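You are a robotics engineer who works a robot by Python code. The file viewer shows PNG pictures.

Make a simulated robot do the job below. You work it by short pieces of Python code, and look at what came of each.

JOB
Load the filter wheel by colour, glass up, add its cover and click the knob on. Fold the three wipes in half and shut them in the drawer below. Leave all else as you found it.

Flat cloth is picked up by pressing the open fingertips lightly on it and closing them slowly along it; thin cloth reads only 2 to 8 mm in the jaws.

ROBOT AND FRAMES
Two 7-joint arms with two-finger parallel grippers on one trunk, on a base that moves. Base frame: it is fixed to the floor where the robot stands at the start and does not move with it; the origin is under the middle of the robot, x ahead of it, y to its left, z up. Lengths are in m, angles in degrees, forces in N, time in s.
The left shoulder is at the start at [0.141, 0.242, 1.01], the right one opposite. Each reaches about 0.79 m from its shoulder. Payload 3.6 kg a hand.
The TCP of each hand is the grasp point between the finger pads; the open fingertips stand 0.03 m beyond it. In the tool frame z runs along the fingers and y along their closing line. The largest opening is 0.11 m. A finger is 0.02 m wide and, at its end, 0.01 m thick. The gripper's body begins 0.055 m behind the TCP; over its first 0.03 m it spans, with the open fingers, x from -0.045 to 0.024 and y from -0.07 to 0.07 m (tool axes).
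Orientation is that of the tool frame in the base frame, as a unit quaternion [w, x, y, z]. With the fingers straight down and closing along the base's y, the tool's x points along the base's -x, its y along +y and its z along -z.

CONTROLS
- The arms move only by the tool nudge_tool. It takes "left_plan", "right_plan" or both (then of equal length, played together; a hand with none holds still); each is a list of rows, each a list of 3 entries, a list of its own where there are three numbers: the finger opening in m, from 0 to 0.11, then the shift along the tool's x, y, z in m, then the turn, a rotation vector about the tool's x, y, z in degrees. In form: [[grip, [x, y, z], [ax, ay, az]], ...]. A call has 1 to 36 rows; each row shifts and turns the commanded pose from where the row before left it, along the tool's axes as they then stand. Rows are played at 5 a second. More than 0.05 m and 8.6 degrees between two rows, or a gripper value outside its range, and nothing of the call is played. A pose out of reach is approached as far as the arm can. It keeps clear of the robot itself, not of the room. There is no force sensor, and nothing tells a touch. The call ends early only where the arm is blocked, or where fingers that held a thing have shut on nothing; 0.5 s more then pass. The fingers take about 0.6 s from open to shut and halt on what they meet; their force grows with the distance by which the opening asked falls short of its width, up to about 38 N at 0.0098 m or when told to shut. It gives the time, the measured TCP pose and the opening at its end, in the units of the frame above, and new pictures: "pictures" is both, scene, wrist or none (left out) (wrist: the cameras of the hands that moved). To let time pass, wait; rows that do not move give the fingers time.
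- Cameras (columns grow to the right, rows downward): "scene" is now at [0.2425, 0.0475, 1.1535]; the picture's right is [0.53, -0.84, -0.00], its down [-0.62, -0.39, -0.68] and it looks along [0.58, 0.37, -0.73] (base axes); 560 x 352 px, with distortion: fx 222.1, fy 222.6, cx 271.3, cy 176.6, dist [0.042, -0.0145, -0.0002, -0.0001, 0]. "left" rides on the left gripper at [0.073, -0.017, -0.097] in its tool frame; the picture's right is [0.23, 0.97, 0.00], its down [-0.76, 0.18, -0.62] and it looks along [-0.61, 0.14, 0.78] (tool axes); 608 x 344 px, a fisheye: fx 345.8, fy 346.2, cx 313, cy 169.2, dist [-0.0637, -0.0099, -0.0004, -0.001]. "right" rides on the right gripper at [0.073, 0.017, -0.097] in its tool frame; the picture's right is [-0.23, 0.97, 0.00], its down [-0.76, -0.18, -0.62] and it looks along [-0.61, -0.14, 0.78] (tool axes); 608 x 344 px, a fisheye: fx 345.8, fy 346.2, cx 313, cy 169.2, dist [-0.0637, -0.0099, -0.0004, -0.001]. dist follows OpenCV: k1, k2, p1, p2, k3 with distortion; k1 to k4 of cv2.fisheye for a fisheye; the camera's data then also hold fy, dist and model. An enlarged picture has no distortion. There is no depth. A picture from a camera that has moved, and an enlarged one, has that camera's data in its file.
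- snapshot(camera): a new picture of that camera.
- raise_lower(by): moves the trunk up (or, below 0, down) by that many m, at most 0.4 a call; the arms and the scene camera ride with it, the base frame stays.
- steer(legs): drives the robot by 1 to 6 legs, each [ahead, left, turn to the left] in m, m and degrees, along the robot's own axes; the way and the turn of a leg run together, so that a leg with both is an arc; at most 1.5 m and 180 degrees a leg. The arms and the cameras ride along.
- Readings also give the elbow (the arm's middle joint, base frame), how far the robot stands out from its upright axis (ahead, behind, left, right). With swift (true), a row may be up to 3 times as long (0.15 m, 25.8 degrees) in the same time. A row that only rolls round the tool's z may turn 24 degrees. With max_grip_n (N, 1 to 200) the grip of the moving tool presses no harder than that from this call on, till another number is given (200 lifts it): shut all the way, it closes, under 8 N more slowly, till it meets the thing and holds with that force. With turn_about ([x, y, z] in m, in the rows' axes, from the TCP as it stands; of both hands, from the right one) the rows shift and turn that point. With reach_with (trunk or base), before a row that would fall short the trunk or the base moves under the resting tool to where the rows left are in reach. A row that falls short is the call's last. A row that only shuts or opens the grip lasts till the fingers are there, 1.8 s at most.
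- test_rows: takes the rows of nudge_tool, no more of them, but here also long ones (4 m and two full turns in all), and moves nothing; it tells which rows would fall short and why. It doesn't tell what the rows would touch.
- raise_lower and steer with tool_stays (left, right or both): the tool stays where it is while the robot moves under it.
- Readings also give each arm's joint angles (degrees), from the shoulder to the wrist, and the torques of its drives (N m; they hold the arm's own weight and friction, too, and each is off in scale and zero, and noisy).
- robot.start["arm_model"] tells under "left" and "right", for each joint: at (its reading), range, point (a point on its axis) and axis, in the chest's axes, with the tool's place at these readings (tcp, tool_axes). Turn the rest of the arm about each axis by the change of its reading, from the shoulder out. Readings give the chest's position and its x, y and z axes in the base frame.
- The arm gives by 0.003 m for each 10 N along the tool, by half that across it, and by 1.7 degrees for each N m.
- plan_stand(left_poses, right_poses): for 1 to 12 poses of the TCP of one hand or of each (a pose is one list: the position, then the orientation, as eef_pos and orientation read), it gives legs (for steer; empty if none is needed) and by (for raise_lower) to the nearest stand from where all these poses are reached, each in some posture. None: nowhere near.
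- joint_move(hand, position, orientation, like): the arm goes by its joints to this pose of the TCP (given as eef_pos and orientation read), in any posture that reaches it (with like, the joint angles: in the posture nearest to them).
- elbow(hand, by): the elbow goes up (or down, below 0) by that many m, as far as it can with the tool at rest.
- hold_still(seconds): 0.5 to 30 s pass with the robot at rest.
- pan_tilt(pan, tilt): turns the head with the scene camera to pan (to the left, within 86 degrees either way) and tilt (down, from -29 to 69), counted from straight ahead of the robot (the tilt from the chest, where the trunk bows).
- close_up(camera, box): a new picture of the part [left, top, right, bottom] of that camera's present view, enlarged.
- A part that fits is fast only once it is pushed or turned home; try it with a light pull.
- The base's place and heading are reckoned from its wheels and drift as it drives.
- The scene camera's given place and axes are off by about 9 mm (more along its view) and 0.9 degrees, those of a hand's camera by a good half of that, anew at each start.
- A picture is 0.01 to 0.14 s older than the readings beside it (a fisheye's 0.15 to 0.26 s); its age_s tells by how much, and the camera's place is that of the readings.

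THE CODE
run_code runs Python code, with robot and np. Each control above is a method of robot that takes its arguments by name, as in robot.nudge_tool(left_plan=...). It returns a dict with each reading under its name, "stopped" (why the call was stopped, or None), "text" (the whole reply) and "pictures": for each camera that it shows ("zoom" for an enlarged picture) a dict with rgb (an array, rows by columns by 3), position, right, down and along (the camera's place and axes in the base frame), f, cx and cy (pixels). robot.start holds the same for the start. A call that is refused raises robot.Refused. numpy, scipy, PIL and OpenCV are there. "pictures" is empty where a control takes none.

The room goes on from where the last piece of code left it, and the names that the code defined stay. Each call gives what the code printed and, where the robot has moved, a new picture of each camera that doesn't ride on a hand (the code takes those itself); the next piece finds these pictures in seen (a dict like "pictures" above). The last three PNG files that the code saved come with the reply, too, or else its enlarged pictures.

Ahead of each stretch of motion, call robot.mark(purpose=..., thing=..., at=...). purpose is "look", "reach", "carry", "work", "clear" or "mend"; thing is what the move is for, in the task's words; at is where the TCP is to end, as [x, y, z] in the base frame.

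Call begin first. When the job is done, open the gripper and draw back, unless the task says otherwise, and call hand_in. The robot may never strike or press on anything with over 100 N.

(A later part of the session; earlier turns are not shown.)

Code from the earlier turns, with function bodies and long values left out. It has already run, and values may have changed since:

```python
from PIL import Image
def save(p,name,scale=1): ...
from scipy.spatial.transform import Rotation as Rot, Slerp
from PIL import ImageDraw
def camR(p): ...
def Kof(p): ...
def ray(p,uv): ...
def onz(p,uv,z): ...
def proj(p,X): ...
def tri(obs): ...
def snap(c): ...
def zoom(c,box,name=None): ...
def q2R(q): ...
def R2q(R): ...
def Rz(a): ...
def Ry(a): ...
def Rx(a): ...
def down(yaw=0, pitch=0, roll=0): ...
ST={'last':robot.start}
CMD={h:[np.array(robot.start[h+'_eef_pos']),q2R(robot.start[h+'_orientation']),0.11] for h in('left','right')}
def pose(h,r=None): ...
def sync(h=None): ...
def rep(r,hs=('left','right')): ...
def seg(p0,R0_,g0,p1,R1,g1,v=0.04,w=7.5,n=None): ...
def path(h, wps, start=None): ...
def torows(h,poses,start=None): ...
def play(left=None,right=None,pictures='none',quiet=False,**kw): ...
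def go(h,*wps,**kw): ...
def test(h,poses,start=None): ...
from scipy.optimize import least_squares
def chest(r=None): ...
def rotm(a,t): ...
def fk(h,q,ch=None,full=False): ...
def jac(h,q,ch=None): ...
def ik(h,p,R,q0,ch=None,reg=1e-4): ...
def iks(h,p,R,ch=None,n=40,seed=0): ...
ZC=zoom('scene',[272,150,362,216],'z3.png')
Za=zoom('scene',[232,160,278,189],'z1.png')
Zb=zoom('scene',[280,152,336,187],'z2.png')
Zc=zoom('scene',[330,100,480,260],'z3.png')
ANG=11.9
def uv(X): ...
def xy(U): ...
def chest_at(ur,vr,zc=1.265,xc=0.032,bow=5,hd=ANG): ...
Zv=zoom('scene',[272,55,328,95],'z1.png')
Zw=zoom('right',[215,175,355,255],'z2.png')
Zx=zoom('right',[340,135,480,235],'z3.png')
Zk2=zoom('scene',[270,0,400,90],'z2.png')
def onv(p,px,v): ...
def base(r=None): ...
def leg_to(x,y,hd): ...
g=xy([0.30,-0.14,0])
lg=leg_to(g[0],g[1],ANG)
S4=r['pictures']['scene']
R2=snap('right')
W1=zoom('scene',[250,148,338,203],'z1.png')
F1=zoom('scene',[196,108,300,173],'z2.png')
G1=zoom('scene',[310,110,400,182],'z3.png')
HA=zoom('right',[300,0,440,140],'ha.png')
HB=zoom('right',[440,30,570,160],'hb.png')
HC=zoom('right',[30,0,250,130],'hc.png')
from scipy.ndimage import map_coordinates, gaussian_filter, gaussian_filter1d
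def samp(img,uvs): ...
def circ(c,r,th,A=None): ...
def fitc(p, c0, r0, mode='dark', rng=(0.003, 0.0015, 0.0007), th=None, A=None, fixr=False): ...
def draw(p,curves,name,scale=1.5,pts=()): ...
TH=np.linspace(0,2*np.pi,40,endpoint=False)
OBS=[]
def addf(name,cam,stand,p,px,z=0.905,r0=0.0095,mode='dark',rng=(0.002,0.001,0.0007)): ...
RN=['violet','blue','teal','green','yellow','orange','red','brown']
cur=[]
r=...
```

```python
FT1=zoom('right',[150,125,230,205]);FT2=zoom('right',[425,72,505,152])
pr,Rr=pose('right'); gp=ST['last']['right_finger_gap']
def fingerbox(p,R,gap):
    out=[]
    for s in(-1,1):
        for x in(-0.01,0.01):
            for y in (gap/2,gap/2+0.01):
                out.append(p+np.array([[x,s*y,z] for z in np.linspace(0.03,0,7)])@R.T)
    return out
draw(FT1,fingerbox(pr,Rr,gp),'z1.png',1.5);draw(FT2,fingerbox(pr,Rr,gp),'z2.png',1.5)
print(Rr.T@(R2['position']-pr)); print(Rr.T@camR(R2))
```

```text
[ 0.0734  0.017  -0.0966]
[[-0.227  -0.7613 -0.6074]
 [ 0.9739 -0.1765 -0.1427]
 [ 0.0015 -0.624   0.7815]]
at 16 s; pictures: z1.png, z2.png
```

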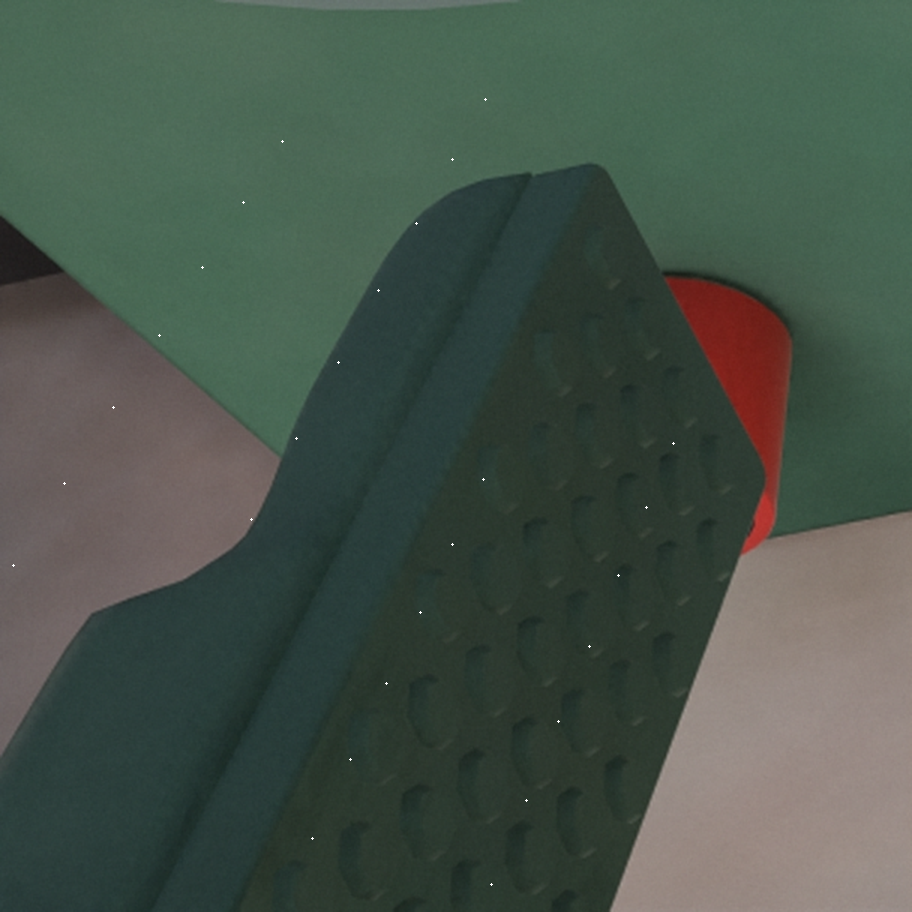

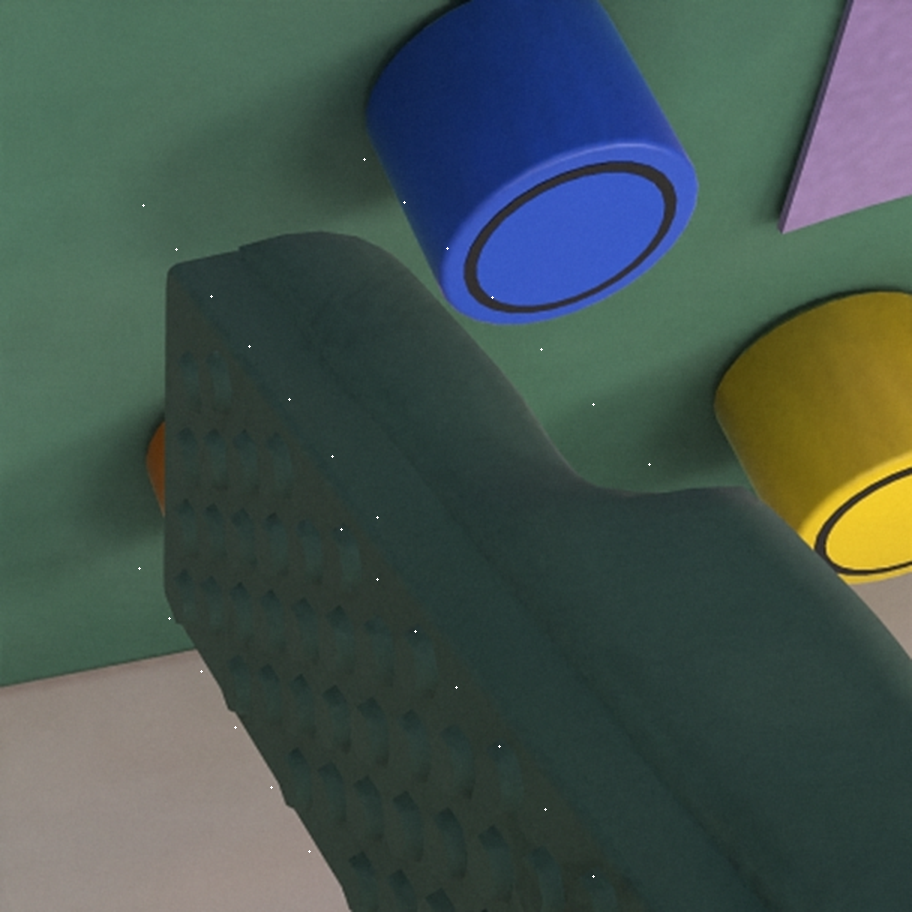

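```python
FN=['violet','blue','teal','green','yellow','orange','red','brown']
MOUNT={}
def mount_of(h,p):
    pr,Rr=pose(h); U,_,Vt=np.linalg.svd(Rr.T@camR(p)); return Rr.T@(p['position']-pr),U@Vt
MOUNT['right']=mount_of('right',R2)
def camray(p,px):
    v=camR(p).T@ray(p,px); return v/np.linalg.norm(v)
s15=lambda a:(np.array(a)+0.5)/1.5-0.5
FING={'right':[(camray(FT1,s15((602,160))),1,-0.0549),(camray(FT1,s15((768,475))),-1,-0.0549),(camray(FT2,s15((167,266))),1,0.0549),(camray(FT2,s15((165,590))),-1,0.0549)]}
# attach joint data to the pictures of the hand
for p in (Zw,Zx): p['q']=np.array([46.5,60.7,-41.6,131.9,98.9,-118.6,96.0]); p['ch']=(np.array([0.0312,-0.0002,1.2657]),Ry(5))
for p in (HA,HB,HC,R2): p['q']=np.array(ST['last']['right_joint angles']); p['ch']=chest()
def key(p): return tuple(np.round(np.r_[p['position'],p['along']],5))
def rv(x): return Rot.from_rotvec(x).as_matrix()
def orth(M):
    U,_,Vt=np.linalg.svd(M); return U@Vt
class BA: pass
def truecam(P,cam,stand,p,vk=None):
    o=np.array(p['position']);R=orth(camR(p))
    m=P[cam]; o=o+R@m[:3]; R=R@rv(m[3:])
    if cam=='r':
        if 'J' not in p: p['J']=jac('right',p['q'],p['ch']); p['tcp']=fk('right',p['q'],p['ch'])[0]
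        d=p['J']@P['dq']; o=o+d[:3]+np.cross(d[3:],o-p['tcp']); R=rv(d[3:])@R
    k=('v',key(p))
    if k in P: o=o+P[k][:3]; R=rv(P[k][3:])@R
    if stand==0: D=rv([0,0,P['drv'][2]]); o=D@o+np.r_[P['drv'][:2],0]; R=D@R
    return o,R
def point(P,name):
    if name.startswith('f_'): return np.r_[P[name],P['zf'][0]],P['rf'][0]
    if name.startswith('r_'):
        a=P['wh'][3]-np.radians(45)*FN.index(name[2:])
        return np.array([P['wh'][0]+P['wh'][2]*np.cos(a),P['wh'][1]+P['wh'][2]*np.sin(a),P['zr'][0]]),P['rr'][0]
    return P[name][:3],P[name][3]
def solveBA(obs,P0=None,verbose=True):
    init={'s':(np.zeros(6),[.006]*3+[.01]*3),'r':(np.zeros(6),[.004]*3+[.006]*3),'dq':(np.zeros(7),[.003]*7),'drv':(np.zeros(3),[.005,.005,.006]),
      'zf':([0.905],[1]),'zr':([0.903],[1]),'rf':([0.00975],[1]),'rr':([0.0132],[1]),'pw':([0.01],[0.0007]),'wh':(np.r_[xy([0.692,-0.346,0])[:2],0.058,np.radians(12)],[1]*4)}
    for n,cam,st,p,c,r in obs:
        if n.startswith('f_') and n not in init: init[n]=(c[:2],[1,1])
        elif n[:2] not in('f_','r_') and n not in init: init[n]=(np.r_[c,r],[1]*4)
        init[('v',key(p))]=(np.zeros(6),([.0003]*3+[.001]*3) if cam=='r' else [.0007]*3+[.001]*3)
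    ks=list(init); sz=[len(init[k][0]) for k in ks]; ix=np.r_[0,np.cumsum(sz)]
    xp=np.concatenate([np.array(init[k][0],float) for k in ks]); sg=np.concatenate([np.array(init[k][1],float) for k in ks])
    x0=np.concatenate([np.array(P0[k] if P0 and k in P0 else init[k][0],float) for k in ks])
    un=lambda x:{k:x[ix[i]:ix[i+1]] for i,k in enumerate(ks)}
    pre=[(n,cam,st,p,orth(camR(p)).T@(c-p['position']),r) for n,cam,st,p,c,r in obs]
    def f(x,ret=False):
        P=un(x);res=[];cache={}
        for n,cam,st,p,cc,r in pre:
            k=key(p)
            if k not in cache: cache[k]=truecam(P,cam,st,p)
            o,R=cache[k]; X,rad=point(P,n); m=R.T@(X-o); dm=np.linalg.norm(m); dc=np.linalg.norm(cc)
            sa=np.hypot(0.0003,0.00012/dm); sr=0.004 if cam=='r' and dm<0.3 else 0.015
            res.append(np.r_[(m/dm-cc/dc)/sa,((rad/dm)/(r/dc)-1)/sr])
        mo,mR=MOUNT['right']; o=mo+mR@P['r'][:3];R=mR@rv(P['r'][3:]);fr=[]
        for v,sx,y in FING['right']:
            m=R.T@(np.array([sx*P['pw'][0],y,0.03])-o); fr.append((m/np.linalg.norm(m)-v)/0.003)
        if ret: return np.array(res),np.array(fr)
        return np.r_[np.ravel(res),np.ravel(fr),(x-xp)/sg]
    s=least_squares(f,x0,x_scale=0.001,loss='soft_l1',f_scale=2,max_nfev=15); P=un(s.x)
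    cov=np.linalg.pinv(s.jac.T@s.jac); SD=un(np.sqrt(np.diag(cov)))
    if verbose:
        a,b=f(s.x,True); print('rms',np.sqrt((a**2).mean(0)),'fing',np.sqrt((b**2).mean()))
        for k in ['s','r','dq','drv','zf','zr','rf','rr','pw','wh']: print(k,np.round(P[k]*1e3,2),'+-',np.round(SD[k]*1e3,2))
        for o,e in zip(obs,a):
            if np.abs(e).max()>3: print('  big',o[:3],np.round(e,1))
    return P
P=solveBA(OBS)
for n in FN: print(n,uv(point(P,'f_'+n)[0]),uv(point(P,'r_'+n)[0]))
```

```text
rms [2.7804 2.5706 1.0657 0.3683] fing 1.6102126278724376
s [-2.29 -0.65 -0.62 -0.1  -0.66 -1.53] +- [2.94 2.48 2.43 2.79 3.92 3.37]
r [-4.   -1.15 -3.18  0.9  -2.    0.95] +- [0.83 0.66 1.15 3.9  4.28 3.16]
dq [-1.03  2.86  0.06 -2.2   0.16 -0.15  1.66] +- [2.78 3.15 2.71 3.02 2.78 2.68 2.91]
drv [-2.47  0.95 -0.93] +- [2.48 2.34 2.02]
zf [903.6] +- [2.41]
zr [902.49] +- [2.39]
rf [9.79] +- [0.07]
rr [13.27] +- [0.1]
pw [9.52] +- [0.29]
wh [ 747.11 -205.16   57.74  210.1 ] +- [1.76 2.34 0.39 4.36]
  big ('f_violet', 'r', 0) [-5.7 -3.3 -0.  -0.5]
  big ('f_brown', 'r', 0) [-5.  -5.3 -0.2 -0.6]
  big ('f_yellow', 's', 1) [-2.7  4.5  0.3 -0.3]
  big ('f_blue', 's', 1) [-1.4  4.4  0.6 -0.2]
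  big ('f_violet', 's', 1) [ 6.8 -5.7 -2.9  0.5]
  big ('f_brown', 's', 1) [ 7.9 -7.9 -4.9  0.7]
  big ('f_teal', 'r', 1) [ 5.7 -3.4 -0.7 -0.4]
  big ('r_orange', 's', 1) [-3.3 -1.2  0.3  0.2]
  big ('r_orange', 'r', 0) [ 3.   1.9 -1.2  0.2]
  big ('r_red', 'r', 0) [ 1.2  3.4 -0.7  0.3]
violet [ 0.6297 -0.5264  0.9036] [ 0.7465 -0.3547  0.9025]
blue [ 0.8468 -0.2845  0.9036] [ 0.7297 -0.3955  0.9025]
teal [ 0.8588 -0.4376  0.9036] [ 0.6889 -0.4125  0.9025]
green [ 0.8586 -0.3726  0.9036] [ 0.648  -0.3957  0.9025]
yellow [ 0.909  -0.232   0.9036] [ 0.631  -0.3549  0.9025]
orange [ 0.9003 -0.3034  0.9036] [ 0.6478 -0.3141  0.9025]
red [ 0.8986 -0.5848  0.9036] [ 0.6886 -0.2971  0.9025]
brown [ 0.6407 -0.6226  0.9036] [ 0.7295 -0.3139  0.9025]
at 16 s; pictures: none, as the robot has not moved
```

```python
def solveBA(obs,P0=None,verbose=True):
    init={'s':(np.zeros(6),[.006]*3+[.01]*3),'r':(np.zeros(6),[.004]*3+[.006]*3),'dq':(np.zeros(7),[.003]*7),'drv':(np.zeros(3),[.005,.005,.006]),
      'ks':([0.],[.01]),'kr':([0.],[.01]),
      'zf':([0.905],[1]),'zr':([0.903],[1]),'rf':([0.00975],[1]),'rr':([0.0132],[1]),'pw':([0.01],[0.0007]),'wh':(np.r_[xy([0.692,-0.346,0])[:2],0.058,np.radians(12)],[1]*4)}
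    for n,cam,st,p,c,r in obs:
        if n.startswith('f_') and n not in init: init[n]=(c[:2],[1,1])
        elif n[:2] not in('f_','r_') and n not in init: init[n]=(np.r_[c,r],[1]*4)
        init[('v',key(p))]=(np.zeros(6),([.0003]*3+[.001]*3) if cam=='r' else [.001]*3+[.002]*3)
    ks=list(init); sz=[len(init[k][0]) for k in ks]; ix=np.r_[0,np.cumsum(sz)]
    xp=np.concatenate([np.array(init[k][0],float) for k in ks]); sg=np.concatenate([np.array(init[k][1],float) for k in ks])
    x0=np.concatenate([np.array(P0[k] if P0 and k in P0 else init[k][0],float) for k in ks])
    un=lambda x:{k:x[ix[i]:ix[i+1]] for i,k in enumerate(ks)}
    pre=[(n,cam,st,p,key(p),orth(camR(p)).T@(c-p['position']),r) for n,cam,st,p,c,r in obs]
    def f(x,ret=False):
        P=un(x);res=[];cache={}
        for n,cam,st,p,k,cc,r in pre:
            if k not in cache: cache[k]=truecam(P,cam,st,p)
            o,R=cache[k]; X,rad=point(P,n); m=R.T@(X-o); kk=1+P['k'+cam][0]; m[:2]*=kk; dm=np.linalg.norm(m); dc=np.linalg.norm(cc)
            sa=np.hypot(0.0003,0.00012/dm); sr=0.004 if cam=='r' and dm<0.3 else 0.015
            res.append(np.r_[(m/dm-cc/dc)/sa,((rad*kk/dm)/(r/dc)-1)/sr])
        mo,mR=MOUNT['right']; o=mo+mR@P['r'][:3];R=mR@rv(P['r'][3:]);fr=[]
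        for v,sx,y in FING['right']:
            m=R.T@(np.array([sx*P['pw'][0],y,0.03])-o); m[:2]*=1+P['kr'][0]; fr.append((m/np.linalg.norm(m)-v)/0.003)
        if ret: return np.array(res),np.array(fr)
        return np.r_[np.ravel(res),np.ravel(fr),(x-xp)/sg]
    s=least_squares(f,x0,x_scale=0.001,max_nfev=12); P=un(s.x)
    cov=np.linalg.pinv(s.jac.T@s.jac); SD=un(np.sqrt(np.diag(cov)))
    if verbose:
        a,b=f(s.x,True); print('rms',np.sqrt((a**2).mean(0)),'fing',np.sqrt((b**2).mean()),s.status)
        for k in ['s','r','ks','kr','dq','drv','zf','zr','rf','rr','pw','wh']: print(k,np.round(P[k]*1e3,2),'+-',np.round(SD[k]*1e3,2))
        for o,e in zip(obs,a):
            if np.abs(e).max()>3: print('  big',o[:3],np.round(e,1))
    return P
P=solveBA(OBS)
for n in FN: print(n,uv(point(P,'f_'+n)[0]),uv(point(P,'r_'+n)[0]))
for n,p in dict(W1=W1,F1=F1,G1=G1,HA=HA,HB=HB,HC=HC).items(): print(n,p['f'],p['cx'],p['cy'],p['position'],p['along'],p['right'])
```

```text
rms [0.2913 0.2804 0.1232 0.2997] fing 0.26316468997231696 2
s [ -8.72  -2.22   0.94  -7.04   4.75 -14.51] +- [2.44 2.16 4.05 2.62 3.47 3.38]
r [-3.17 -0.74 -5.04  4.38 -1.06  4.19] +- [0.72 0.64 0.93 3.84 4.01 2.9 ]
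ks [0.43] +- [5.63]
kr [1.61] +- [4.03]
dq [-1.43  0.46 -1.4   0.2   0.94 -0.46 -0.61] +- [2.71 2.75 2.69 2.78 2.76 2.62 2.75]
drv [-0.31 -1.04  0.81] +- [2.82 1.85 1.68]
zf [906.8] +- [2.23]
zr [905.67] +- [2.22]
rf [9.61] +- [0.08]
rr [13.05] +- [0.11]
pw [9.51] +- [0.26]
wh [ 741.78 -201.01   56.82  228.35] +- [1.49 1.38 0.45 4.11]
violet [ 0.6277 -0.518   0.9068] [ 0.7412 -0.3485  0.9057]
blue [ 0.8388 -0.2793  0.9068] [ 0.7254 -0.389   0.9057]
teal [ 0.8517 -0.4303  0.9068] [ 0.6856 -0.4065  0.9057]
green [ 0.8507 -0.3658  0.9068] [ 0.645  -0.3906  0.9057]
yellow [ 0.8985 -0.2274  0.9068] [ 0.6276 -0.3508  0.9057]
orange [ 0.89   -0.297   0.9068] [ 0.6434 -0.3103  0.9057]
red [ 0.8945 -0.5778  0.9068] [ 0.6832 -0.2928  0.9057]
brown [ 0.6391 -0.6122  0.9068] [ 0.7237 -0.3086  0.9057]
W1 1416.7 135.9 181.8 [ 0.4456 -0.0821  1.3954] [ 0.5159 -0.1188 -0.8483] [-0.2238 -0.9746  0.0003]
F1 1201.0 405.0 368.8 [ 0.4456 -0.0821  1.3954] [ 0.5159 -0.1188 -0.8483] [-0.2238 -0.9746  0.0003]
G1 1086.7 -125.4 323.5 [ 0.4456 -0.0821  1.3954] [ 0.5159 -0.1188 -0.8483] [-0.2238 -0.9746  0.0003]
HA 1226.0 62.0 711.4 [ 0.6791 -0.2682  1.1159] [ 0.8488  0.0347 -0.5275] [0.0049 0.9973 0.0735]
HB 852.1 -331.4 569.9 [ 0.6791 -0.2682  1.1159] [ 0.8488  0.0347 -0.5275] [0.0049 0.9973 0.0735]
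HC 478.0 696.4 539.4 [ 0.6791 -0.2682  1.1159] [ 0.8488  0.0347 -0.5275] [0.0049 0.9973 0.0735]
at 16 s; pictures: none, as the robot has not moved
```

```python
def cor(p,cam,stand=1):
    o,R=truecam(P,cam,stand,p); q=dict(p); q.update(position=o,right=R[:,0],down=R[:,1],along=R[:,2]); k=1+P['k'+cam][0]; q['f']=p['f']*k
    if 'fy' in p:q['fy']=p['fy']*k
    return q
cHA,cHB,cHC,cR2=[cor(p,'r') for p in(HA,HB,HC,R2)]; cZx,cZw,cR1=cor(Zx,'r',0),cor(Zw,'r',0),None
cW1,cF1,cG1,cS4=[cor(p,'s') for p in(W1,F1,G1,S4)]; cZv,cZa,cZC=[cor(p,'s',0) for p in(Zv,Za,ZC)]
def scan(p,c,rs,zs,th):
    img=gaussian_filter(p['rgb'].astype(float),(0.7,0.7,0));best=[]
    for z in zs:
        for r in rs:
            a=samp(img,proj(p,circ([c[0],c[1],z],r+0.00025,th)));b=samp(img,proj(p,circ([c[0],c[1],z],r-0.00025,th)))
            best.append((np.median(np.linalg.norm(a-b,axis=1)),z,r))
    best.sort(reverse=True);return np.round(best[:3],4)
for nm,p in (('teal',cHA),('green',cHA),('blue',cF1),('violet',cZw)):
    c=point(P,'f_'+nm)[0]; a=np.arctan2(*(p['position']-c)[1::-1])
    print(nm,scan(p,c,np.arange(0.0115,0.0132,0.0001),np.arange(0.870,0.882,0.0002),a+np.linspace(-1.45,1.45,40))[0])
c=point(P,'r_yellow')[0]
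for p in (cZx,cW1):
    a=np.arctan2(*(p['position']-c)[1::-1])
    print('ring base',scan(p,c,np.arange(0.016,0.018,0.0001),np.arange(0.89,0.9,0.0002),a+np.linspace(-1.4,1.4,40))[0])
print('ring floor',scan(cW1,c,[0.013],np.arange(0.885,0.9,0.0002),a+np.pi+np.linspace(-0.9,0.9,40))[0])
print('spindle top',[uv(x) if i==0 else x for i,x in enumerate(tri([(cW1,(285,91)),(cZx,(323,453))]))],uv([*P['wh'][:2],0]))
print('collar top',[uv(x) if i==0 else x for i,x in enumerate(tri([(cW1,(277.5,135)),(cZx,(303,374))]))])
print('cover top',[uv(x) if i==0 else x for i,x in enumerate(tri([(cG1,(226,100)),(cHC,(460,404)),(cZw,(388,400)),(cZv,(79,45))]))])
print('knob top',[uv(x) if i==0 else x for i,x in enumerate(tri([(cF1,(42,168)),(cHB,(388,372)),(cZa,(75,189))]))])
print('back edge',uv(onz(cR2,[(220,171),(330,150),(430,131),(600,102)],0.8765)),uv(onz(cS4,[(2,196),(150,148),(290,106)],0.8765)))
print('front edge',uv(onz(cS4,[(2,337),(200,246),(399,166)],0.8765)))
print('lid',[uv(tri([(cS4,a),(cR2,b)])[0]) for a,b in [((377.5,97),(81.5,181))]], uv(onz(cS4,(444,182),0.85)))
```

```text
teal [19.6736  0.8806  0.0122]
green [20.5646  0.8806  0.0121]
blue [14.6218  0.8814  0.0119]
violet [14.0704  0.881   0.0125]
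ring base [37.1368  0.8968  0.0171]
ring base [54.2558  0.8966  0.0171]
ring floor [32.9348  0.8968  0.013 ]
spindle top [array([ 0.6849, -0.35  ,  0.9533]), [0.0, 0.0]] [ 0.6844 -0.3496  0.    ]
collar top [array([ 0.6843, -0.3496,  0.9238]), [0.0001, 0.0001]]
cover top [array([ 0.7581, -0.5569,  0.9031]), [0.0, 0.0002, 0.0002, 0.0003]]
knob top [array([ 0.8973, -0.1682,  0.8975]), [0.0006, 0.0001, 0.0007]]
back edge [[ 0.9432 -0.5851  0.8765]
 [ 0.9429 -0.4399  0.8765]
 [ 0.9404 -0.3155  0.8765]
 [ 0.9349 -0.0148  0.8765]] [[ 0.9325  0.3357  0.8765]
 [ 0.9453 -0.0177  0.8765]
 [ 0.9435 -0.4745  0.8765]]
front edge [[ 0.5979  0.2954  0.8765]
 [ 0.6101 -0.0767  0.8765]
 [ 0.6001 -0.6445  0.8765]]
lid [array([ 0.7918, -0.6741,  0.9602])] [ 0.5154 -0.7461  0.85  ]
at 16 s; pictures: none, as the robot has not moved
```

```python
K1=zoom('scene',[355,60,515,200],'z1.png')
K2=zoom('right',[0,60,180,320],'z2.png')
K3=zoom('scene',[290,0,470,150],'z3.png')
```

```text
at 16 s; pictures: z1.png, z2.png, z3.png
```

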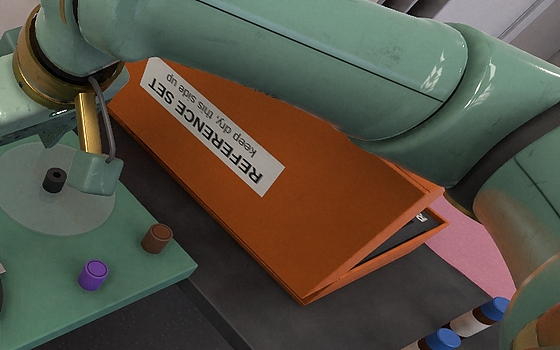

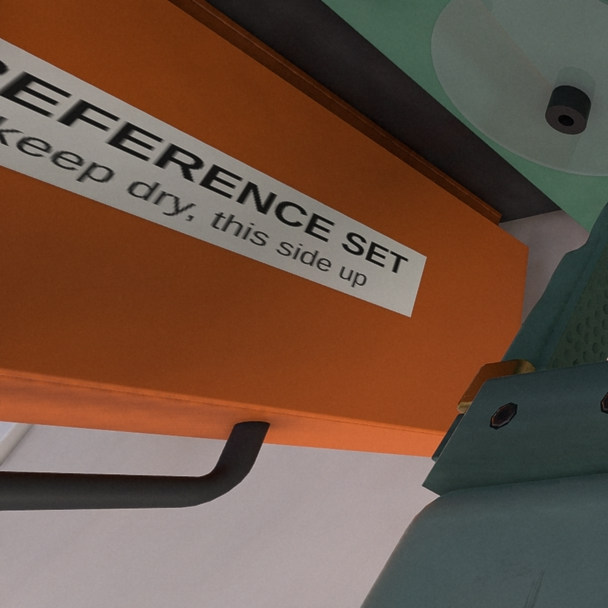

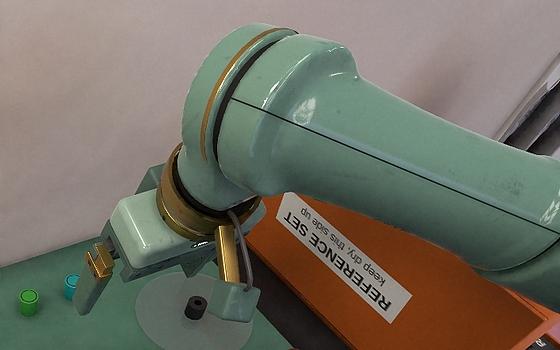

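```python
for p in (K2,): p['q']=R2['q'];p['ch']=R2['ch']
cK1,cK2,cZk2,cZc=cor(K1,'s'),cor(K2,'r'),cor(Zk2,'s',0),cor(Zc,'s',0)
def T(*o):
    X,e=tri(o); print(uv(X),e); return X
T((cK1,(141,82)),(cK2,(427,257)),(cZk2,(139,122)))
T((cK2,(411,318)),(cZk2,(137,63)),(cZc,(192,99)))
T((cK1,(262,197)),(cZk2,(284,207)),(cZc,(264,177)))
T((cK1,(285,167)),(cZk2,(289,153)),(cZc,(272,153)))
T((cK1,(431,193)),(cZc,(351,151)))
T((cK2,(252,424)),(cZc,(223,74)),(cZk2,(283,33)))
T((cK2,(529,249)),(cZk2,(79,143)),(cZc,(156,127)))
```

```text
[ 0.8296 -0.7209  0.9298] [0.0015, 0.0019, 0.0033]
[ 0.8222 -0.7027  0.9881] [0.0004, 0.0013, 0.0014]
[ 0.6179 -0.7092  0.9411] [0.0005, 0.0016, 0.0021]
[ 0.6162 -0.6978  0.993 ] [0.0004, 0.0004, 0.0007]
[ 0.5187 -0.7149  1.0518] [0.0038, 0.0038]
[ 0.7672 -0.7504  1.0455] [0.0278, 0.0317, 0.0585]
[ 0.9185 -0.7165  0.8707] [0.003, 0.0014, 0.0031]
at 16 s; pictures: none, as the robot has not moved
```

```python
def smooth(h,wps,start=None,vmax=0.045,acc=0.016,wmax=7.5,vend=0.006,v0=0.008,blend=0.03):
    # wps: dicts p (or d),R,g, v (speed cap per row on the leg that ends there), b (corner radius there)
    p,R,g=start or CMD[h]; Ps=[np.array(p,float)];Rs=[R];Gs=[g];Vs=[];Bs=[0]
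    for w in wps:
        Ps.append(Ps[-1]+np.array(w['d'],float) if 'd' in w else np.array(w.get('p',Ps[-1]),float));Rs.append(w.get('R',Rs[-1]));Gs.append(w.get('g',Gs[-1]));Vs.append(w.get('v',vmax));Bs.append(w.get('b',blend))
    n=len(wps);Ps=np.array(Ps);L=np.linalg.norm(np.diff(Ps,axis=0),axis=1)
    tt=np.linspace(0,n,n*400+1); X=np.stack([np.interp(tt,np.arange(n+1),Ps[:,i]) for i in range(3)],1)
    for i in range(1,n):
        if L[i-1]<1e-5 or L[i]<1e-5 or Bs[i]<=0: continue
        a=min(Bs[i]/L[i-1],0.5);b=min(Bs[i]/L[i],0.5); A=Ps[i]+(Ps[i-1]-Ps[i])*a;B=Ps[i]+(Ps[i+1]-Ps[i])*b
        m=(tt>=i-a)&(tt<=i+b); s=np.where(tt[m]<i,0.5*(tt[m]-(i-a))/a,0.5+0.5*(tt[m]-i)/b)[:,None]
        X[m]=(1-s)**2*A+2*s*(1-s)*Ps[i]+s**2*B
    RR=Slerp(np.arange(n+1),Rot.from_matrix(np.array(Rs)))(tt); GG=np.interp(tt,np.arange(n+1),Gs)
    dl=np.linalg.norm(np.diff(X,axis=0),axis=1); da=np.degrees((RR[:-1].inv()*RR[1:]).magnitude())
    ds=np.maximum.reduce([dl,da/wmax*vmax,np.abs(np.diff(GG))/0.03*vmax*0.5,np.full(len(dl),1e-9)])
    cap=np.array(Vs)[np.minimum((tt[:-1]+1e-9).astype(int),n-1)]; v=cap.copy(); v[0]=min(v[0],v0); v[-1]=min(v[-1],vend)
    for i in range(1,len(v)): v[i]=min(v[i],np.sqrt(v[i-1]**2+2*acc*ds[i]))
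    for i in range(len(v)-2,-1,-1): v[i]=min(v[i],np.sqrt(v[i+1]**2+2*acc*ds[i]))
    T_=np.r_[0,np.cumsum(ds/v)]; N=max(1,int(np.ceil(T_[-1]-0.05)))
    out=[]
    for k in range(1,N+1):
        j=min(int(np.searchsorted(T_,T_[-1]*k/N-1e-12)),len(tt)-1)
        if k==N: j=len(tt)-1
        out.append((X[j].copy(),RR[j].as_matrix(),float(GG[j])))
    return out
def mv(h,*wps,pictures='none',quiet=False,opts={},**kw): return play(**{h:smooth(h,wps,**opts)},pictures=pictures,quiet=quiet,**kw)
PITCH=15; GZ=0.0225
ZC0=0.8795; FH=0.0273
def Rw(yaw,pitch=PITCH,roll=0): return down(ANG+yaw,pitch,roll)
def qnow(h='right'): return np.array(ST['last'][h+'_joint angles'])
def told(p,R,h='right'):
    q,e=ik(h,p,R,qnow(h)); return p-(jac(h,q)@P['dq'])[:3]
def tcpG(g,R,gz=GZ): return np.array(g)-gz*R[:,2]
YAW=dict(blue=0,violet=-25,brown=-45,teal=-5,red=-5,green=0,orange=0,yellow=3)
for n in YAW:
    for nm,g,yw in (('pick',point(P,'f_'+n)[0]+[0,0,-0.0063],YAW[n]),('place',point(P,'r_'+n)[0]+[0,0,0.045],0)):
        R=Rw(yw); q,e=ik('right',tcpG(g,R),R,qnow()); print(n,nm,np.round(q),round(e,4),uv(fk('right',q,full=True)[2][3]))
```

```text
blue pick [  53.   24.  -57.   88.   75. -109.   84.] 0.0 [ 0.5816 -0.4846  1.0778]
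blue place [  41.   51.  -47.  123.   88. -116.   93.] 0.0 [ 0.4929 -0.6119  1.1046]
violet pick [ 25.  83. -53. 132.  69. -81. 105.] 0.0 [ 0.3901 -0.6886  1.2107]
violet place [  46.   43.  -52.  119.   88. -121.   99.] 0.0 [ 0.5238 -0.5796  1.0924]
brown pick [ 30.  90. -57. 120.  75. -72. 108.] 0.0 [ 0.3777 -0.694   1.2463]
brown place [  48.   39.  -56.  122.   89. -126.  109.] 0.0 [ 0.5392 -0.5576  1.0848]
teal pick [  49.   39.  -48.   87.   78. -101.   69.] 0.0 [ 0.5426 -0.5634  1.0943]
teal place [  36.   59.  -45.  131.   87. -112.   94.] 0.0 [ 0.4608 -0.6382  1.1203]
red pick [ 55.  43. -43.  61.  81. -89.  38.] 0.0001 [ 0.5508 -0.5793  1.1242]
red place [  47.   39.  -61.  129.   91. -131.  119.] 0.0 [ 0.5366 -0.5573  1.0818]
green pick [  51.   33.  -52.   88.   76. -104.   72.] 0.0 [ 0.5605 -0.5335  1.0864]
green place [  33.   60.  -48.  140.   85. -115.  103.] 0.0 [ 0.4513 -0.6423  1.1207]
orange pick [  58.   20.  -56.   73.   73. -101.   72.] 0.0 [ 0.6016 -0.468   1.0962]
orange place [  44.   44.  -61.  138.   91. -131.  123.] 0.0 [ 0.5138 -0.5806  1.084 ]
yellow pick [ 62.  11. -61.  64.  72. -99.  72.] 0.0002 [ 0.6206 -0.4149  1.1072]
yellow place [  37.   53.  -55.  143.   87. -125.  116.] 0.0 [ 0.4752 -0.6172  1.0978]
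at 16 s; pictures: none, as the robot has not moved
```

```python
def hz(box,h='right',name=None):
    p=zoom(h,box,name); p['q']=qnow(h);p['ch']=chest(); p['tool']=pose(h); return p
def hsnap(h='right'):
    p=snap(h); p['q']=qnow(h);p['ch']=chest(); p['tool']=pose(h); return p
def camnow(h='right'):
    pr,Rr=pose(h); mo,mR=MOUNT[h]; R=Rr@mR
    return dict(position=pr+Rr@mo,right=R[:,0],down=R[:,1],along=R[:,2],f=345.8,fy=346.2,cx=313.,cy=169.2,dist=np.array([-0.0637,-0.0099,-0.0004,-0.001]),model='fisheye',q=qnow(h),ch=chest())
def boxfor(Xs,pad=12,h='right'):
    U=proj(cor(camnow(h),'r') if h=='right' else camnow(h),Xs).reshape(-1,2); a=U.min(0)-pad;b=U.max(0)+pad; c=(a+b)/2; s=max((b-a).max()/2,50)
    return [max(0,c[0]-s),max(0,c[1]-s),min(608,c[0]+s),min(344,c[1]+s)]
def cyl(top,r=0.0122,hh=FH): return np.vstack([circ(top,r,TH),circ(np.array(top)-[0,0,hh],r,TH)])
def obs_f(n,p,add=True,rng=(0.003,0.001,0.0007)):
    cp=cor(p,'r'); X,rad=point(P,n); c,r,res,k=fitc(cp,X,rad,'dark' if n[0]=='f' else 'up',rng)
    o=cp['position']; Xs=o+(c-o)*rad/r
    print(n,'plane d mm',np.round(uv(c-X)*1e3,2),'size d mm',np.round(uv(Xs-X)*1e3,2),'res',round(res*1e3,3),k)
    if add and res<0.00015 and k>50:
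        m=camR(cp).T@(c-o); kk=1+P['kr'][0]; m[:2]*=kk
        OBS.append((n,'r',1,p,p['position']+orth(camR(p))@m,r*kk))
    return c,r
n='blue'; R=Rw(YAW[n]); g=point(P,'f_'+n)[0]+[0,0,-0.0063]; tg=told(tcpG(g,R),R)
robot.mark(purpose='reach',thing='blue filter',at=tg.tolist())
mv('right',dict(p=tg+[0,0,0.075]-0.02*R[:,2],R=R,g=0.052),dict(p=tg+[0,0,0.028]))
p=hz(boxfor(np.vstack([cyl(point(P,'f_blue')[0]),cyl(point(P,'f_orange')[0])])))
cs=[circ(*obs_f('f_'+k,p),TH) for k in('blue','orange')]
draw(cor(p,'r'),cs+[cyl(point(P,'f_blue')[0])],'z1.png',1.5); save(hsnap(),'r.png',1.5)
```

```text
t 18.4 stopped: None
  right [ 0.8731 -0.1016  0.9509] err mm [-0.4 -0.3 -0.4] deg [ 0.  -0.1  0.3] gap 0.0521 j [53.9, 23.6, -54.2, 91.1, 78.8, -115.4, 87.1] tq [11.58, 0.76, 5.61, 3.68, -0.25, 0.09, 0.09]
f_blue plane d mm [-3.1   0.31  0.  ] size d mm [-0.6  -0.03 -2.87] res 0.092 90
f_orange plane d mm [-4.69  0.77  0.  ] size d mm [-3.03  0.43 -1.29] res 0.066 90
at 18 s; pictures: scene, z1.png, r.png
```

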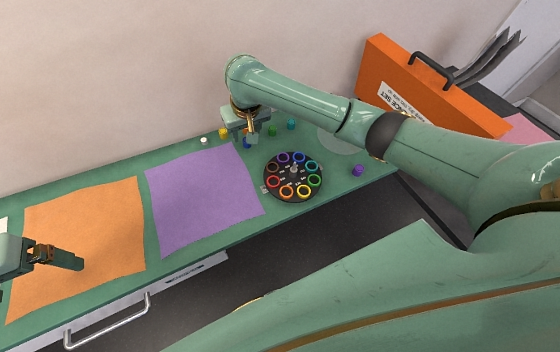

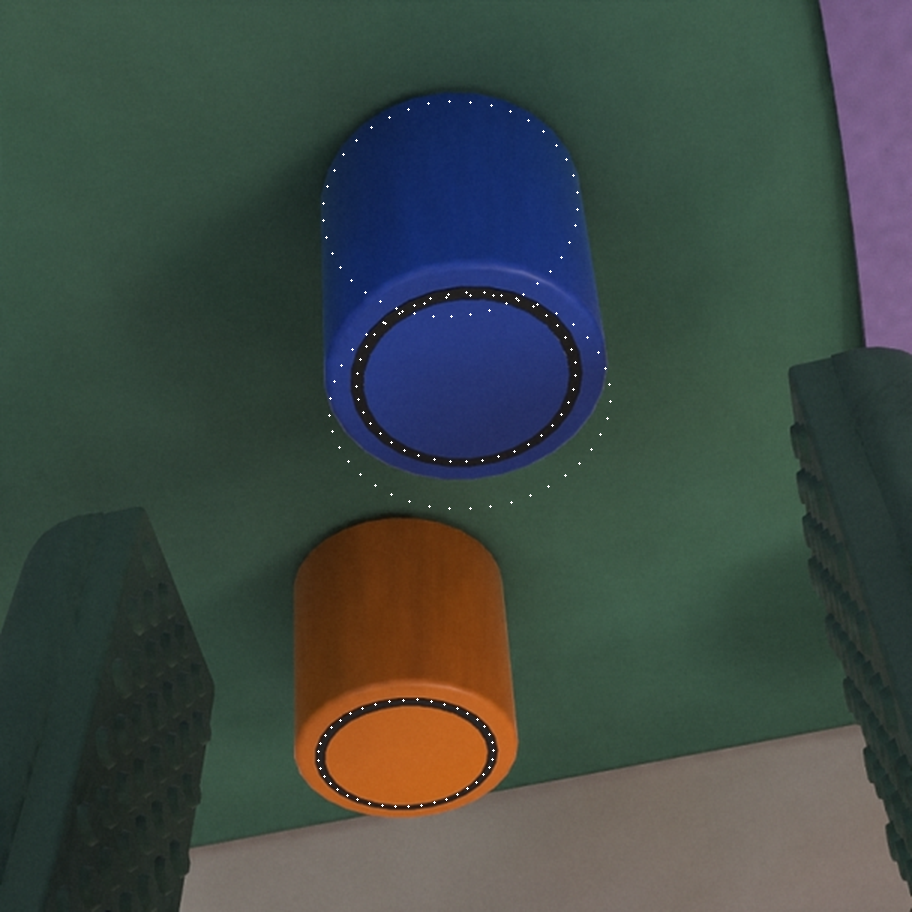

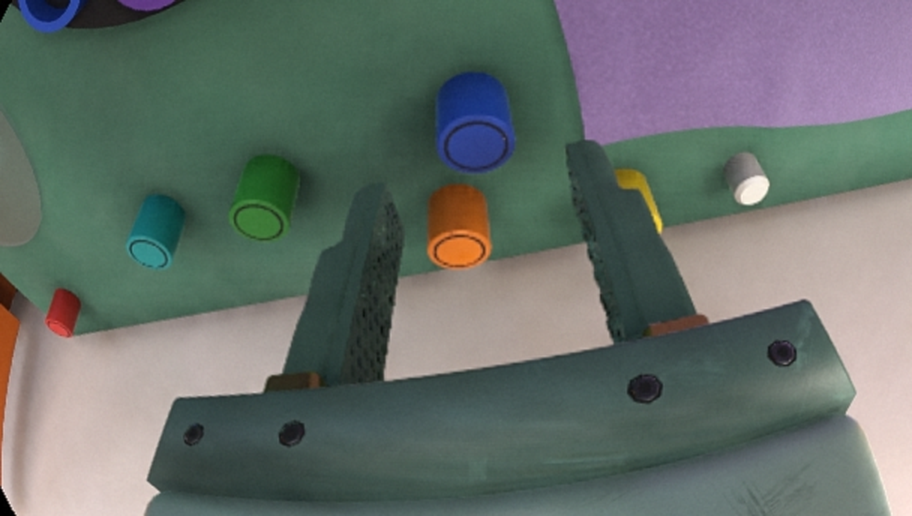

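```python
for k in('green','teal','red'):
    p=hz(boxfor(cyl(point(P,'f_'+k)[0]))); obs_f('f_'+k,p,rng=(0.004,0.002,0.001,0.0007))
P=solveBA(OBS,P)
for n in FN: print(n,uv(point(P,'f_'+n)[0]),uv(point(P,'r_'+n)[0]))
p=hz(boxfor(cyl(point(P,'f_blue')[0]))); c,r=obs_f('f_blue',p,add=False); cp=cor(p,'r')
a=np.arctan2(*(cp['position']-c)[1::-1])
print(scan(cp,c,np.arange(0.0115,0.0132,0.0001),np.arange(0.870,0.884,0.0002),a+np.linspace(-1.45,1.45,40)),c)
print('top rim',scan(cp,c,np.arange(0.0105,0.0132,0.0001),c[2]+np.arange(-0.003,0.001,0.0002),a+np.pi+np.linspace(-1.45,1.45,40)))
draw(cp,[circ(c,r,TH),cyl(c)],'z1.png',1.5)
```

```text
f_green plane d mm [-3.75  3.03  0.  ] size d mm [-4.01  3.26  0.27] res 0.046 87
f_teal plane d mm [-3.14  3.07  0.  ] size d mm [-16.88  22.12  14.06] res 0.281 59
f_red plane d mm [-5.57 -3.23  0.  ] size d mm [-17.17  20.07   8.83] res 0.197 34
rms [0.5039 0.3462 0.1841 0.9162] fing 0.2798467137473735 2
s [-11.03  -1.21  -1.9   -7.12   4.95 -17.63] +- [2.04 2.1  3.6  2.52 3.18 2.78]
r [-2.73 -0.41 -4.88  6.69 -3.68  3.27] +- [0.62 0.6  0.9  3.58 3.34 2.85]
ks [2.13] +- [5.4]
kr [0.72] +- [3.82]
dq [ 2.21 -1.42 -4.77  2.45  1.4  -0.65 -0.46] +- [2.35 2.33 2.34 2.39 2.71 2.61 2.7 ]
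drv [-2.27 -1.38 -0.57] +- [1.32 1.62 1.65]
zf [905.65] +- [1.35]
zr [904.64] +- [1.34]
rf [9.71] +- [0.04]
rr [13.11] +- [0.05]
pw [9.5] +- [0.26]
wh [ 741.   -199.61   57.07  231.06] +- [1.2  1.19 0.16 3.28]
  big ('f_green', 'r', 1) [-1.4  0.7 -0.6 -4.8]
violet [ 0.6276 -0.5177  0.9057] [ 0.741  -0.3468  0.9046]
blue [ 0.8386 -0.2772  0.9057] [ 0.7252 -0.3875  0.9046]
teal [ 0.8521 -0.4286  0.9057] [ 0.6852 -0.4052  0.9046]
green [ 0.8507 -0.3637  0.9057] [ 0.6445 -0.3894  0.9046]
yellow [ 0.8981 -0.2249  0.9057] [ 0.6269 -0.3495  0.9046]
orange [ 0.8897 -0.2948  0.9057] [ 0.6426 -0.3087  0.9046]
red [ 0.8956 -0.5768  0.9057] [ 0.6826 -0.2911  0.9046]
brown [ 0.6394 -0.6126  0.9057] [ 0.7233 -0.3068  0.9046]
f_blue plane d mm [-0.18 -0.2   0.  ] size d mm [-1.85  0.02  1.92] res 0.161 90
[[47.1853  0.8816  0.0126]
 [46.7935  0.8814  0.0125]
 [46.1304  0.8816  0.0125]] [ 0.8776 -0.0986  0.9057]
top rim [[72.6268  0.9055  0.0105]
 [70.9189  0.9055  0.0106]
 [68.3862  0.9053  0.0107]]
at 18 s; pictures: z1.png
```

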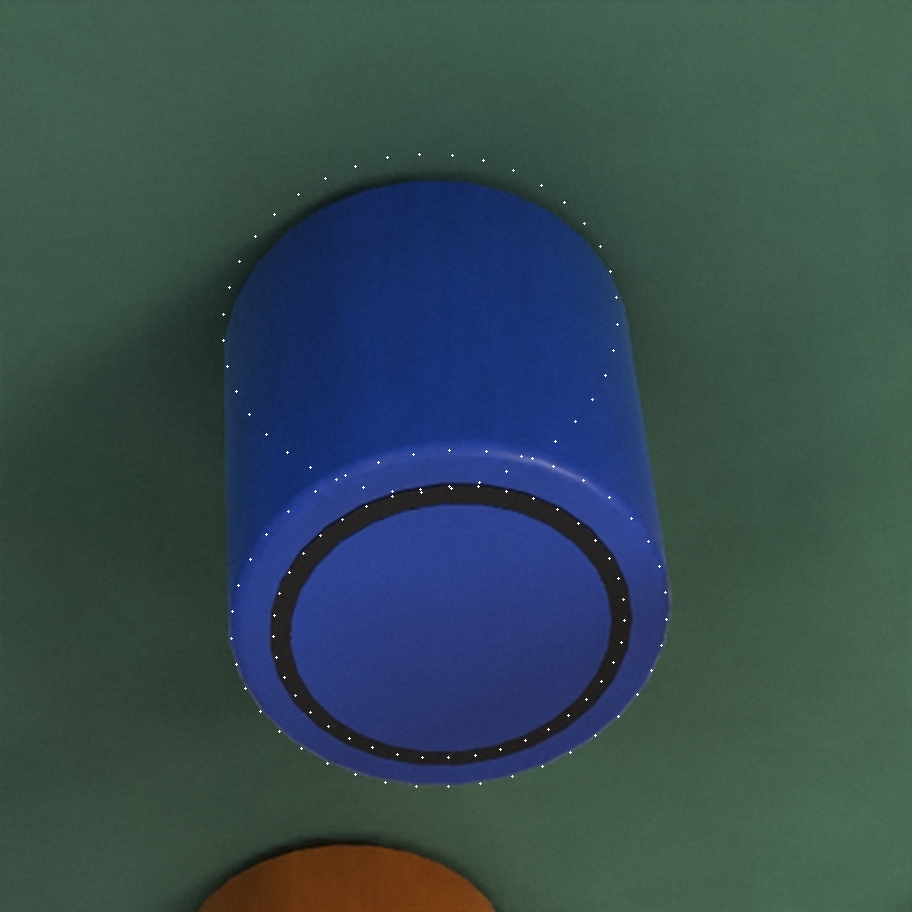

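```python
def fit2(p,c,r,A=None,th=None,rng=(0.002,0.001)):
    c,r,res,k=fitc(p,c,r,'dark',rng,A=A,th=th)
    a=fitc(p,c,r-0.00055,'dn',(0.0009,0.0005,0.0004),A=A,th=th); b=fitc(p,a[0],a[1]+0.0011,'up',(0.0007,0.0004),A=A,th=th)
    return (a[0]+b[0])/2,(a[1]+b[1])/2,max(a[2],b[2]),min(a[3],b[3]),a,b
for i,(n,cam,st,p,c,r) in enumerate(OBS):
    if n[0]=='f' and cam=='r' and st==1:
        c2,r2,res,k,a,b=fit2(p,c,r); print(n,np.round((c2-c)*1e3,2),round(r*1e3,2),round(a[1]*1e3,2),round(b[1]*1e3,2),np.round((a[0]-b[0])*1e3,2),round(res*1e3,3),k); OBS[i]=(n,cam,st,p,c2,r2)
def obs_f(n,p,add=True,rng=(0.004,0.002,0.001),th=None):
    cp=cor(p,'r'); X,rad=point(P,n)
    c,r,res,k=(fit2(cp,X,rad,rng=rng)[:4] if n[0]=='f' else fitc(cp,X,rad,'up',rng+(0.0005,),th=th))
    o=cp['position']; Xs=o+(c-o)*rad/r
    print(n,'plane d mm',np.round(uv(c-X)*1e3,2),'size d mm',np.round(uv(Xs-X)*1e3,2),'res',round(res*1e3,3),k)
    if add and res<0.0001 and k>60 and abs(r/rad-1)<0.04:
        m=camR(cp).T@(c-o); kk=1+P['kr'][0]; m[:2]*=kk
        OBS.append((n,'r',1,p,p['position']+orth(camR(p))@m,r*kk))
    return c,r
P=solveBA(OBS,P)
for k in('teal','red'):
    p=hz(boxfor(cyl(point(P,'f_'+k)[0]))); obs_f('f_'+k,p)
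P=solveBA(OBS,P)
for n in FN: print(n,uv(point(P,'f_'+n)[0]),uv(point(P,'r_'+n)[0]))
p=hz(boxfor(cyl(point(P,'f_blue')[0]))); c,r=obs_f('f_blue',p,add=False); cp=cor(p,'r')
a=np.arctan2(*(cp['position']-c)[1::-1])
print(scan(cp,c,np.arange(0.0115,0.0132,0.0001),np.arange(0.870,0.884,0.0002),a+np.linspace(-1.45,1.45,40)),c)
print('top rim',scan(cp,c,np.arange(0.0115,0.0132,0.0001),c[2]+np.arange(-0.003,0.001,0.0002),a+np.pi+np.linspace(-1.45,1.45,40)))
draw(cp,[circ(c,r,TH),cyl(c)],'z1.png',1.5)
```

```text
f_teal [ 0.03 -0.01  0.  ] 9.78 9.18 10.36 [0.25 0.08 0.  ] 0.076 90
f_green [ 0.01 -0.02  0.  ] 9.81 9.19 10.38 [0.22 0.12 0.  ] 0.095 90
f_blue [-0.05 -0.02  0.  ] 9.8 9.19 10.42 [0.17 0.12 0.  ] 0.171 90
f_yellow [0.08 0.02 0.  ] 9.84 9.22 10.58 [ 0.08 -0.02  0.  ] 0.245 90
f_violet [0.01 0.   0.  ] 9.64 9.03 10.19 [ 0.02 -0.09  0.  ] 0.053 90
f_brown [-0.06 -0.    0.  ] 9.64 9.0 10.17 [ 0.07 -0.17  0.  ] 0.091 90
f_blue [-0.   -0.03  0.  ] 9.4 8.82 10.01 [0.17 0.02 0.  ] 0.053 90
f_orange [0.15 0.01 0.  ] 9.52 8.84 10.01 [ 0.26 -0.    0.  ] 0.072 90
f_green [ 0.22 -0.07  0.  ] 9.65 8.77 9.98 [ 0.22 -0.14  0.  ] 0.06 90
rms [0.3566 0.3256 0.1331 0.3596] fing 0.26550485029879234 2
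s [-11.91  -0.79  -2.23  -6.5    5.7  -16.87] +- [2.04 2.1  3.61 2.52 3.18 2.78]
r [-2.44 -0.46 -4.77  6.42 -5.4   3.33] +- [0.62 0.6  0.9  3.58 3.34 2.85]
ks [2.24] +- [5.4]
kr [-0.06] +- [3.81]
dq [ 2.61 -2.19 -5.12  2.5   1.25 -0.72 -0.03] +- [2.35 2.33 2.34 2.39 2.71 2.61 2.7 ]
drv [-2.54 -1.13 -0.43] +- [1.33 1.62 1.65]
zf [905.5] +- [1.35]
zr [904.43] +- [1.34]
rf [9.66] +- [0.03]
rr [13.12] +- [0.05]
pw [9.5] +- [0.26]
wh [ 741.19 -199.19   57.14  230.06] +- [1.2  1.19 0.16 3.28]
f_teal plane d mm [-0.03  0.82  0.  ] size d mm [ 0.59 -0.04 -0.64] res 0.054 90
f_red plane d mm [-0.64  2.68  0.  ] size d mm [ 1.04 -0.52 -1.26] res 0.175 90
rms [0.319  0.3329 0.1353 0.3264] fing 0.2576346392956831 2
s [-12.56  -0.48  -2.51  -6.03   6.24 -16.49] +- [2.   2.09 3.58 2.5  3.15 2.78]
r [-2.27 -0.52 -4.78  6.06 -6.47  3.39] +- [0.61 0.59 0.9  3.57 3.3  2.85]
ks [2.51] +- [5.37]
kr [-0.04] +- [3.82]
dq [ 3.03 -2.84 -5.78  2.29  0.92 -0.84  0.25] +- [2.36 2.32 2.2  2.33 2.69 2.61 2.7 ]
drv [-2.98 -0.94 -0.33] +- [1.31 1.61 1.65]
zf [905.21] +- [1.33]
zr [904.12] +- [1.32]
rf [9.69] +- [0.03]
rr [13.14] +- [0.05]
pw [9.5] +- [0.26]
wh [ 741.39 -198.91   57.2   229.43] +- [1.2  1.2  0.16 3.26]
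violet [ 0.6277 -0.5174  0.9052] [ 0.7416 -0.3463  0.9041]
blue [ 0.8393 -0.2767  0.9052] [ 0.7258 -0.3871  0.9041]
teal [ 0.853  -0.4284  0.9052] [ 0.6857 -0.4047  0.9041]
green [ 0.8517 -0.3636  0.9052] [ 0.6449 -0.3888  0.9041]
yellow [ 0.8993 -0.2244  0.9052] [ 0.6273 -0.3488  0.9041]
orange [ 0.8909 -0.2944  0.9052] [ 0.6431 -0.308   0.9041]
red [ 0.8965 -0.5772  0.9052] [ 0.6832 -0.2903  0.9041]
brown [ 0.6394 -0.6125  0.9052] [ 0.724  -0.3062  0.9041]
f_blue plane d mm [-0.02 -0.07  0.  ] size d mm [ 0.21 -0.1  -0.27] res 0.033 90
[[47.806   0.8804  0.0125]
 [46.9052  0.8806  0.0126]
 [46.3206  0.8808  0.0127]] [ 0.8783 -0.0977  0.9052]
top rim [[49.0476  0.9046  0.0124]
 [49.0329  0.9048  0.0122]
 [48.3501  0.9044  0.0126]]
at 18 s; pictures: z1.png
```

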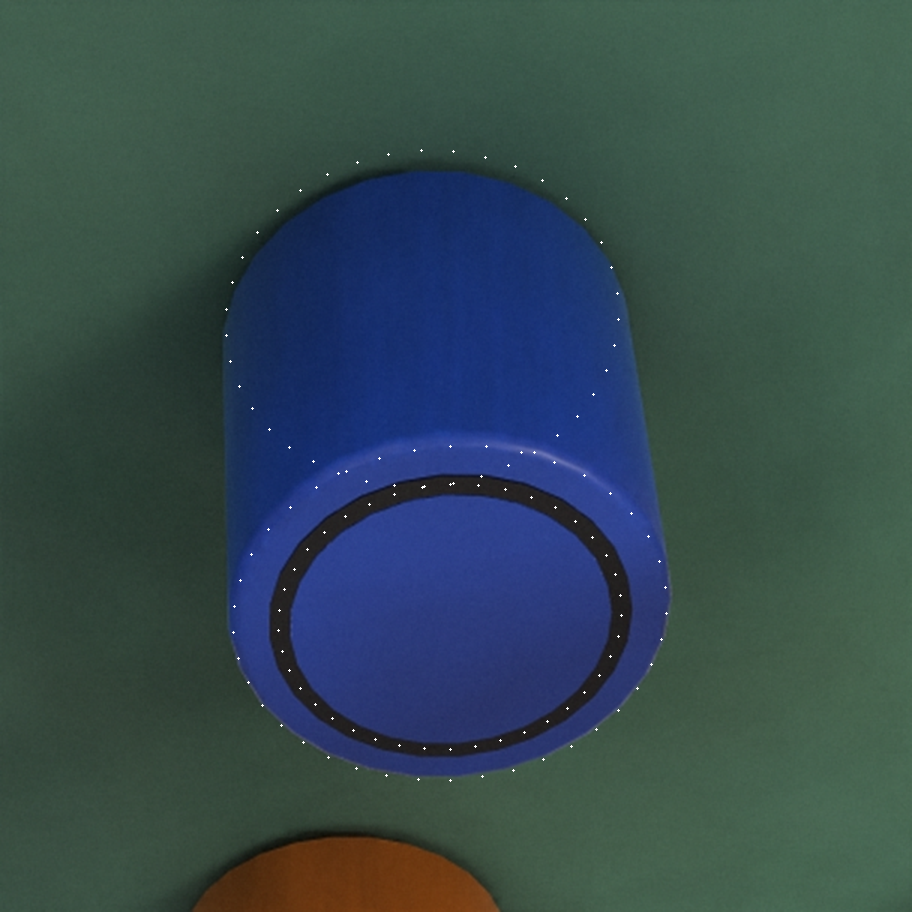

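```python
FH=0.0258; FR=0.0124
def hold(h,g,n=1): return [(CMD[h][0].copy(),CMD[h][1].copy(),g)]*n
n='blue'; R=Rw(YAW[n]); g=point(P,'f_'+n)[0]+[0,0,-0.0048]; tg=told(tcpG(g,R),R)
ps=smooth('right',[dict(p=tg,g=0.04)])
r=play(right=ps+[(ps[-1][0],ps[-1][1],0.04),(ps[-1][0],ps[-1][1],0.0)],max_grip_n=14)
p=hz(boxfor(cyl(point(P,'f_blue')[0]),pad=20)); c,r=obs_f('f_blue',p,add=False); cp=cor(p,'r')
draw(cp,[circ(c,r,TH),cyl(c,FR,FH)],'z1.png',1.5)
```

```text
t 21.3 stopped: None
  right [ 0.8736 -0.1013  0.9214] err mm [-0.2  0.  -0.1] deg [-0.   0.2  0.3] gap 0.0239 j [51.6, 22.9, -54.8, 88.0, 74.0, -109.9, 83.0] tq [12.08, 0.08, 5.78, 3.78, -0.2, 0.06, 0.07]
f_blue plane d mm [ 3.94 -0.43  0.  ] size d mm [ 0.94 -0.03  2.53] res 0.032 90
at 21 s; pictures: scene, z1.png
```

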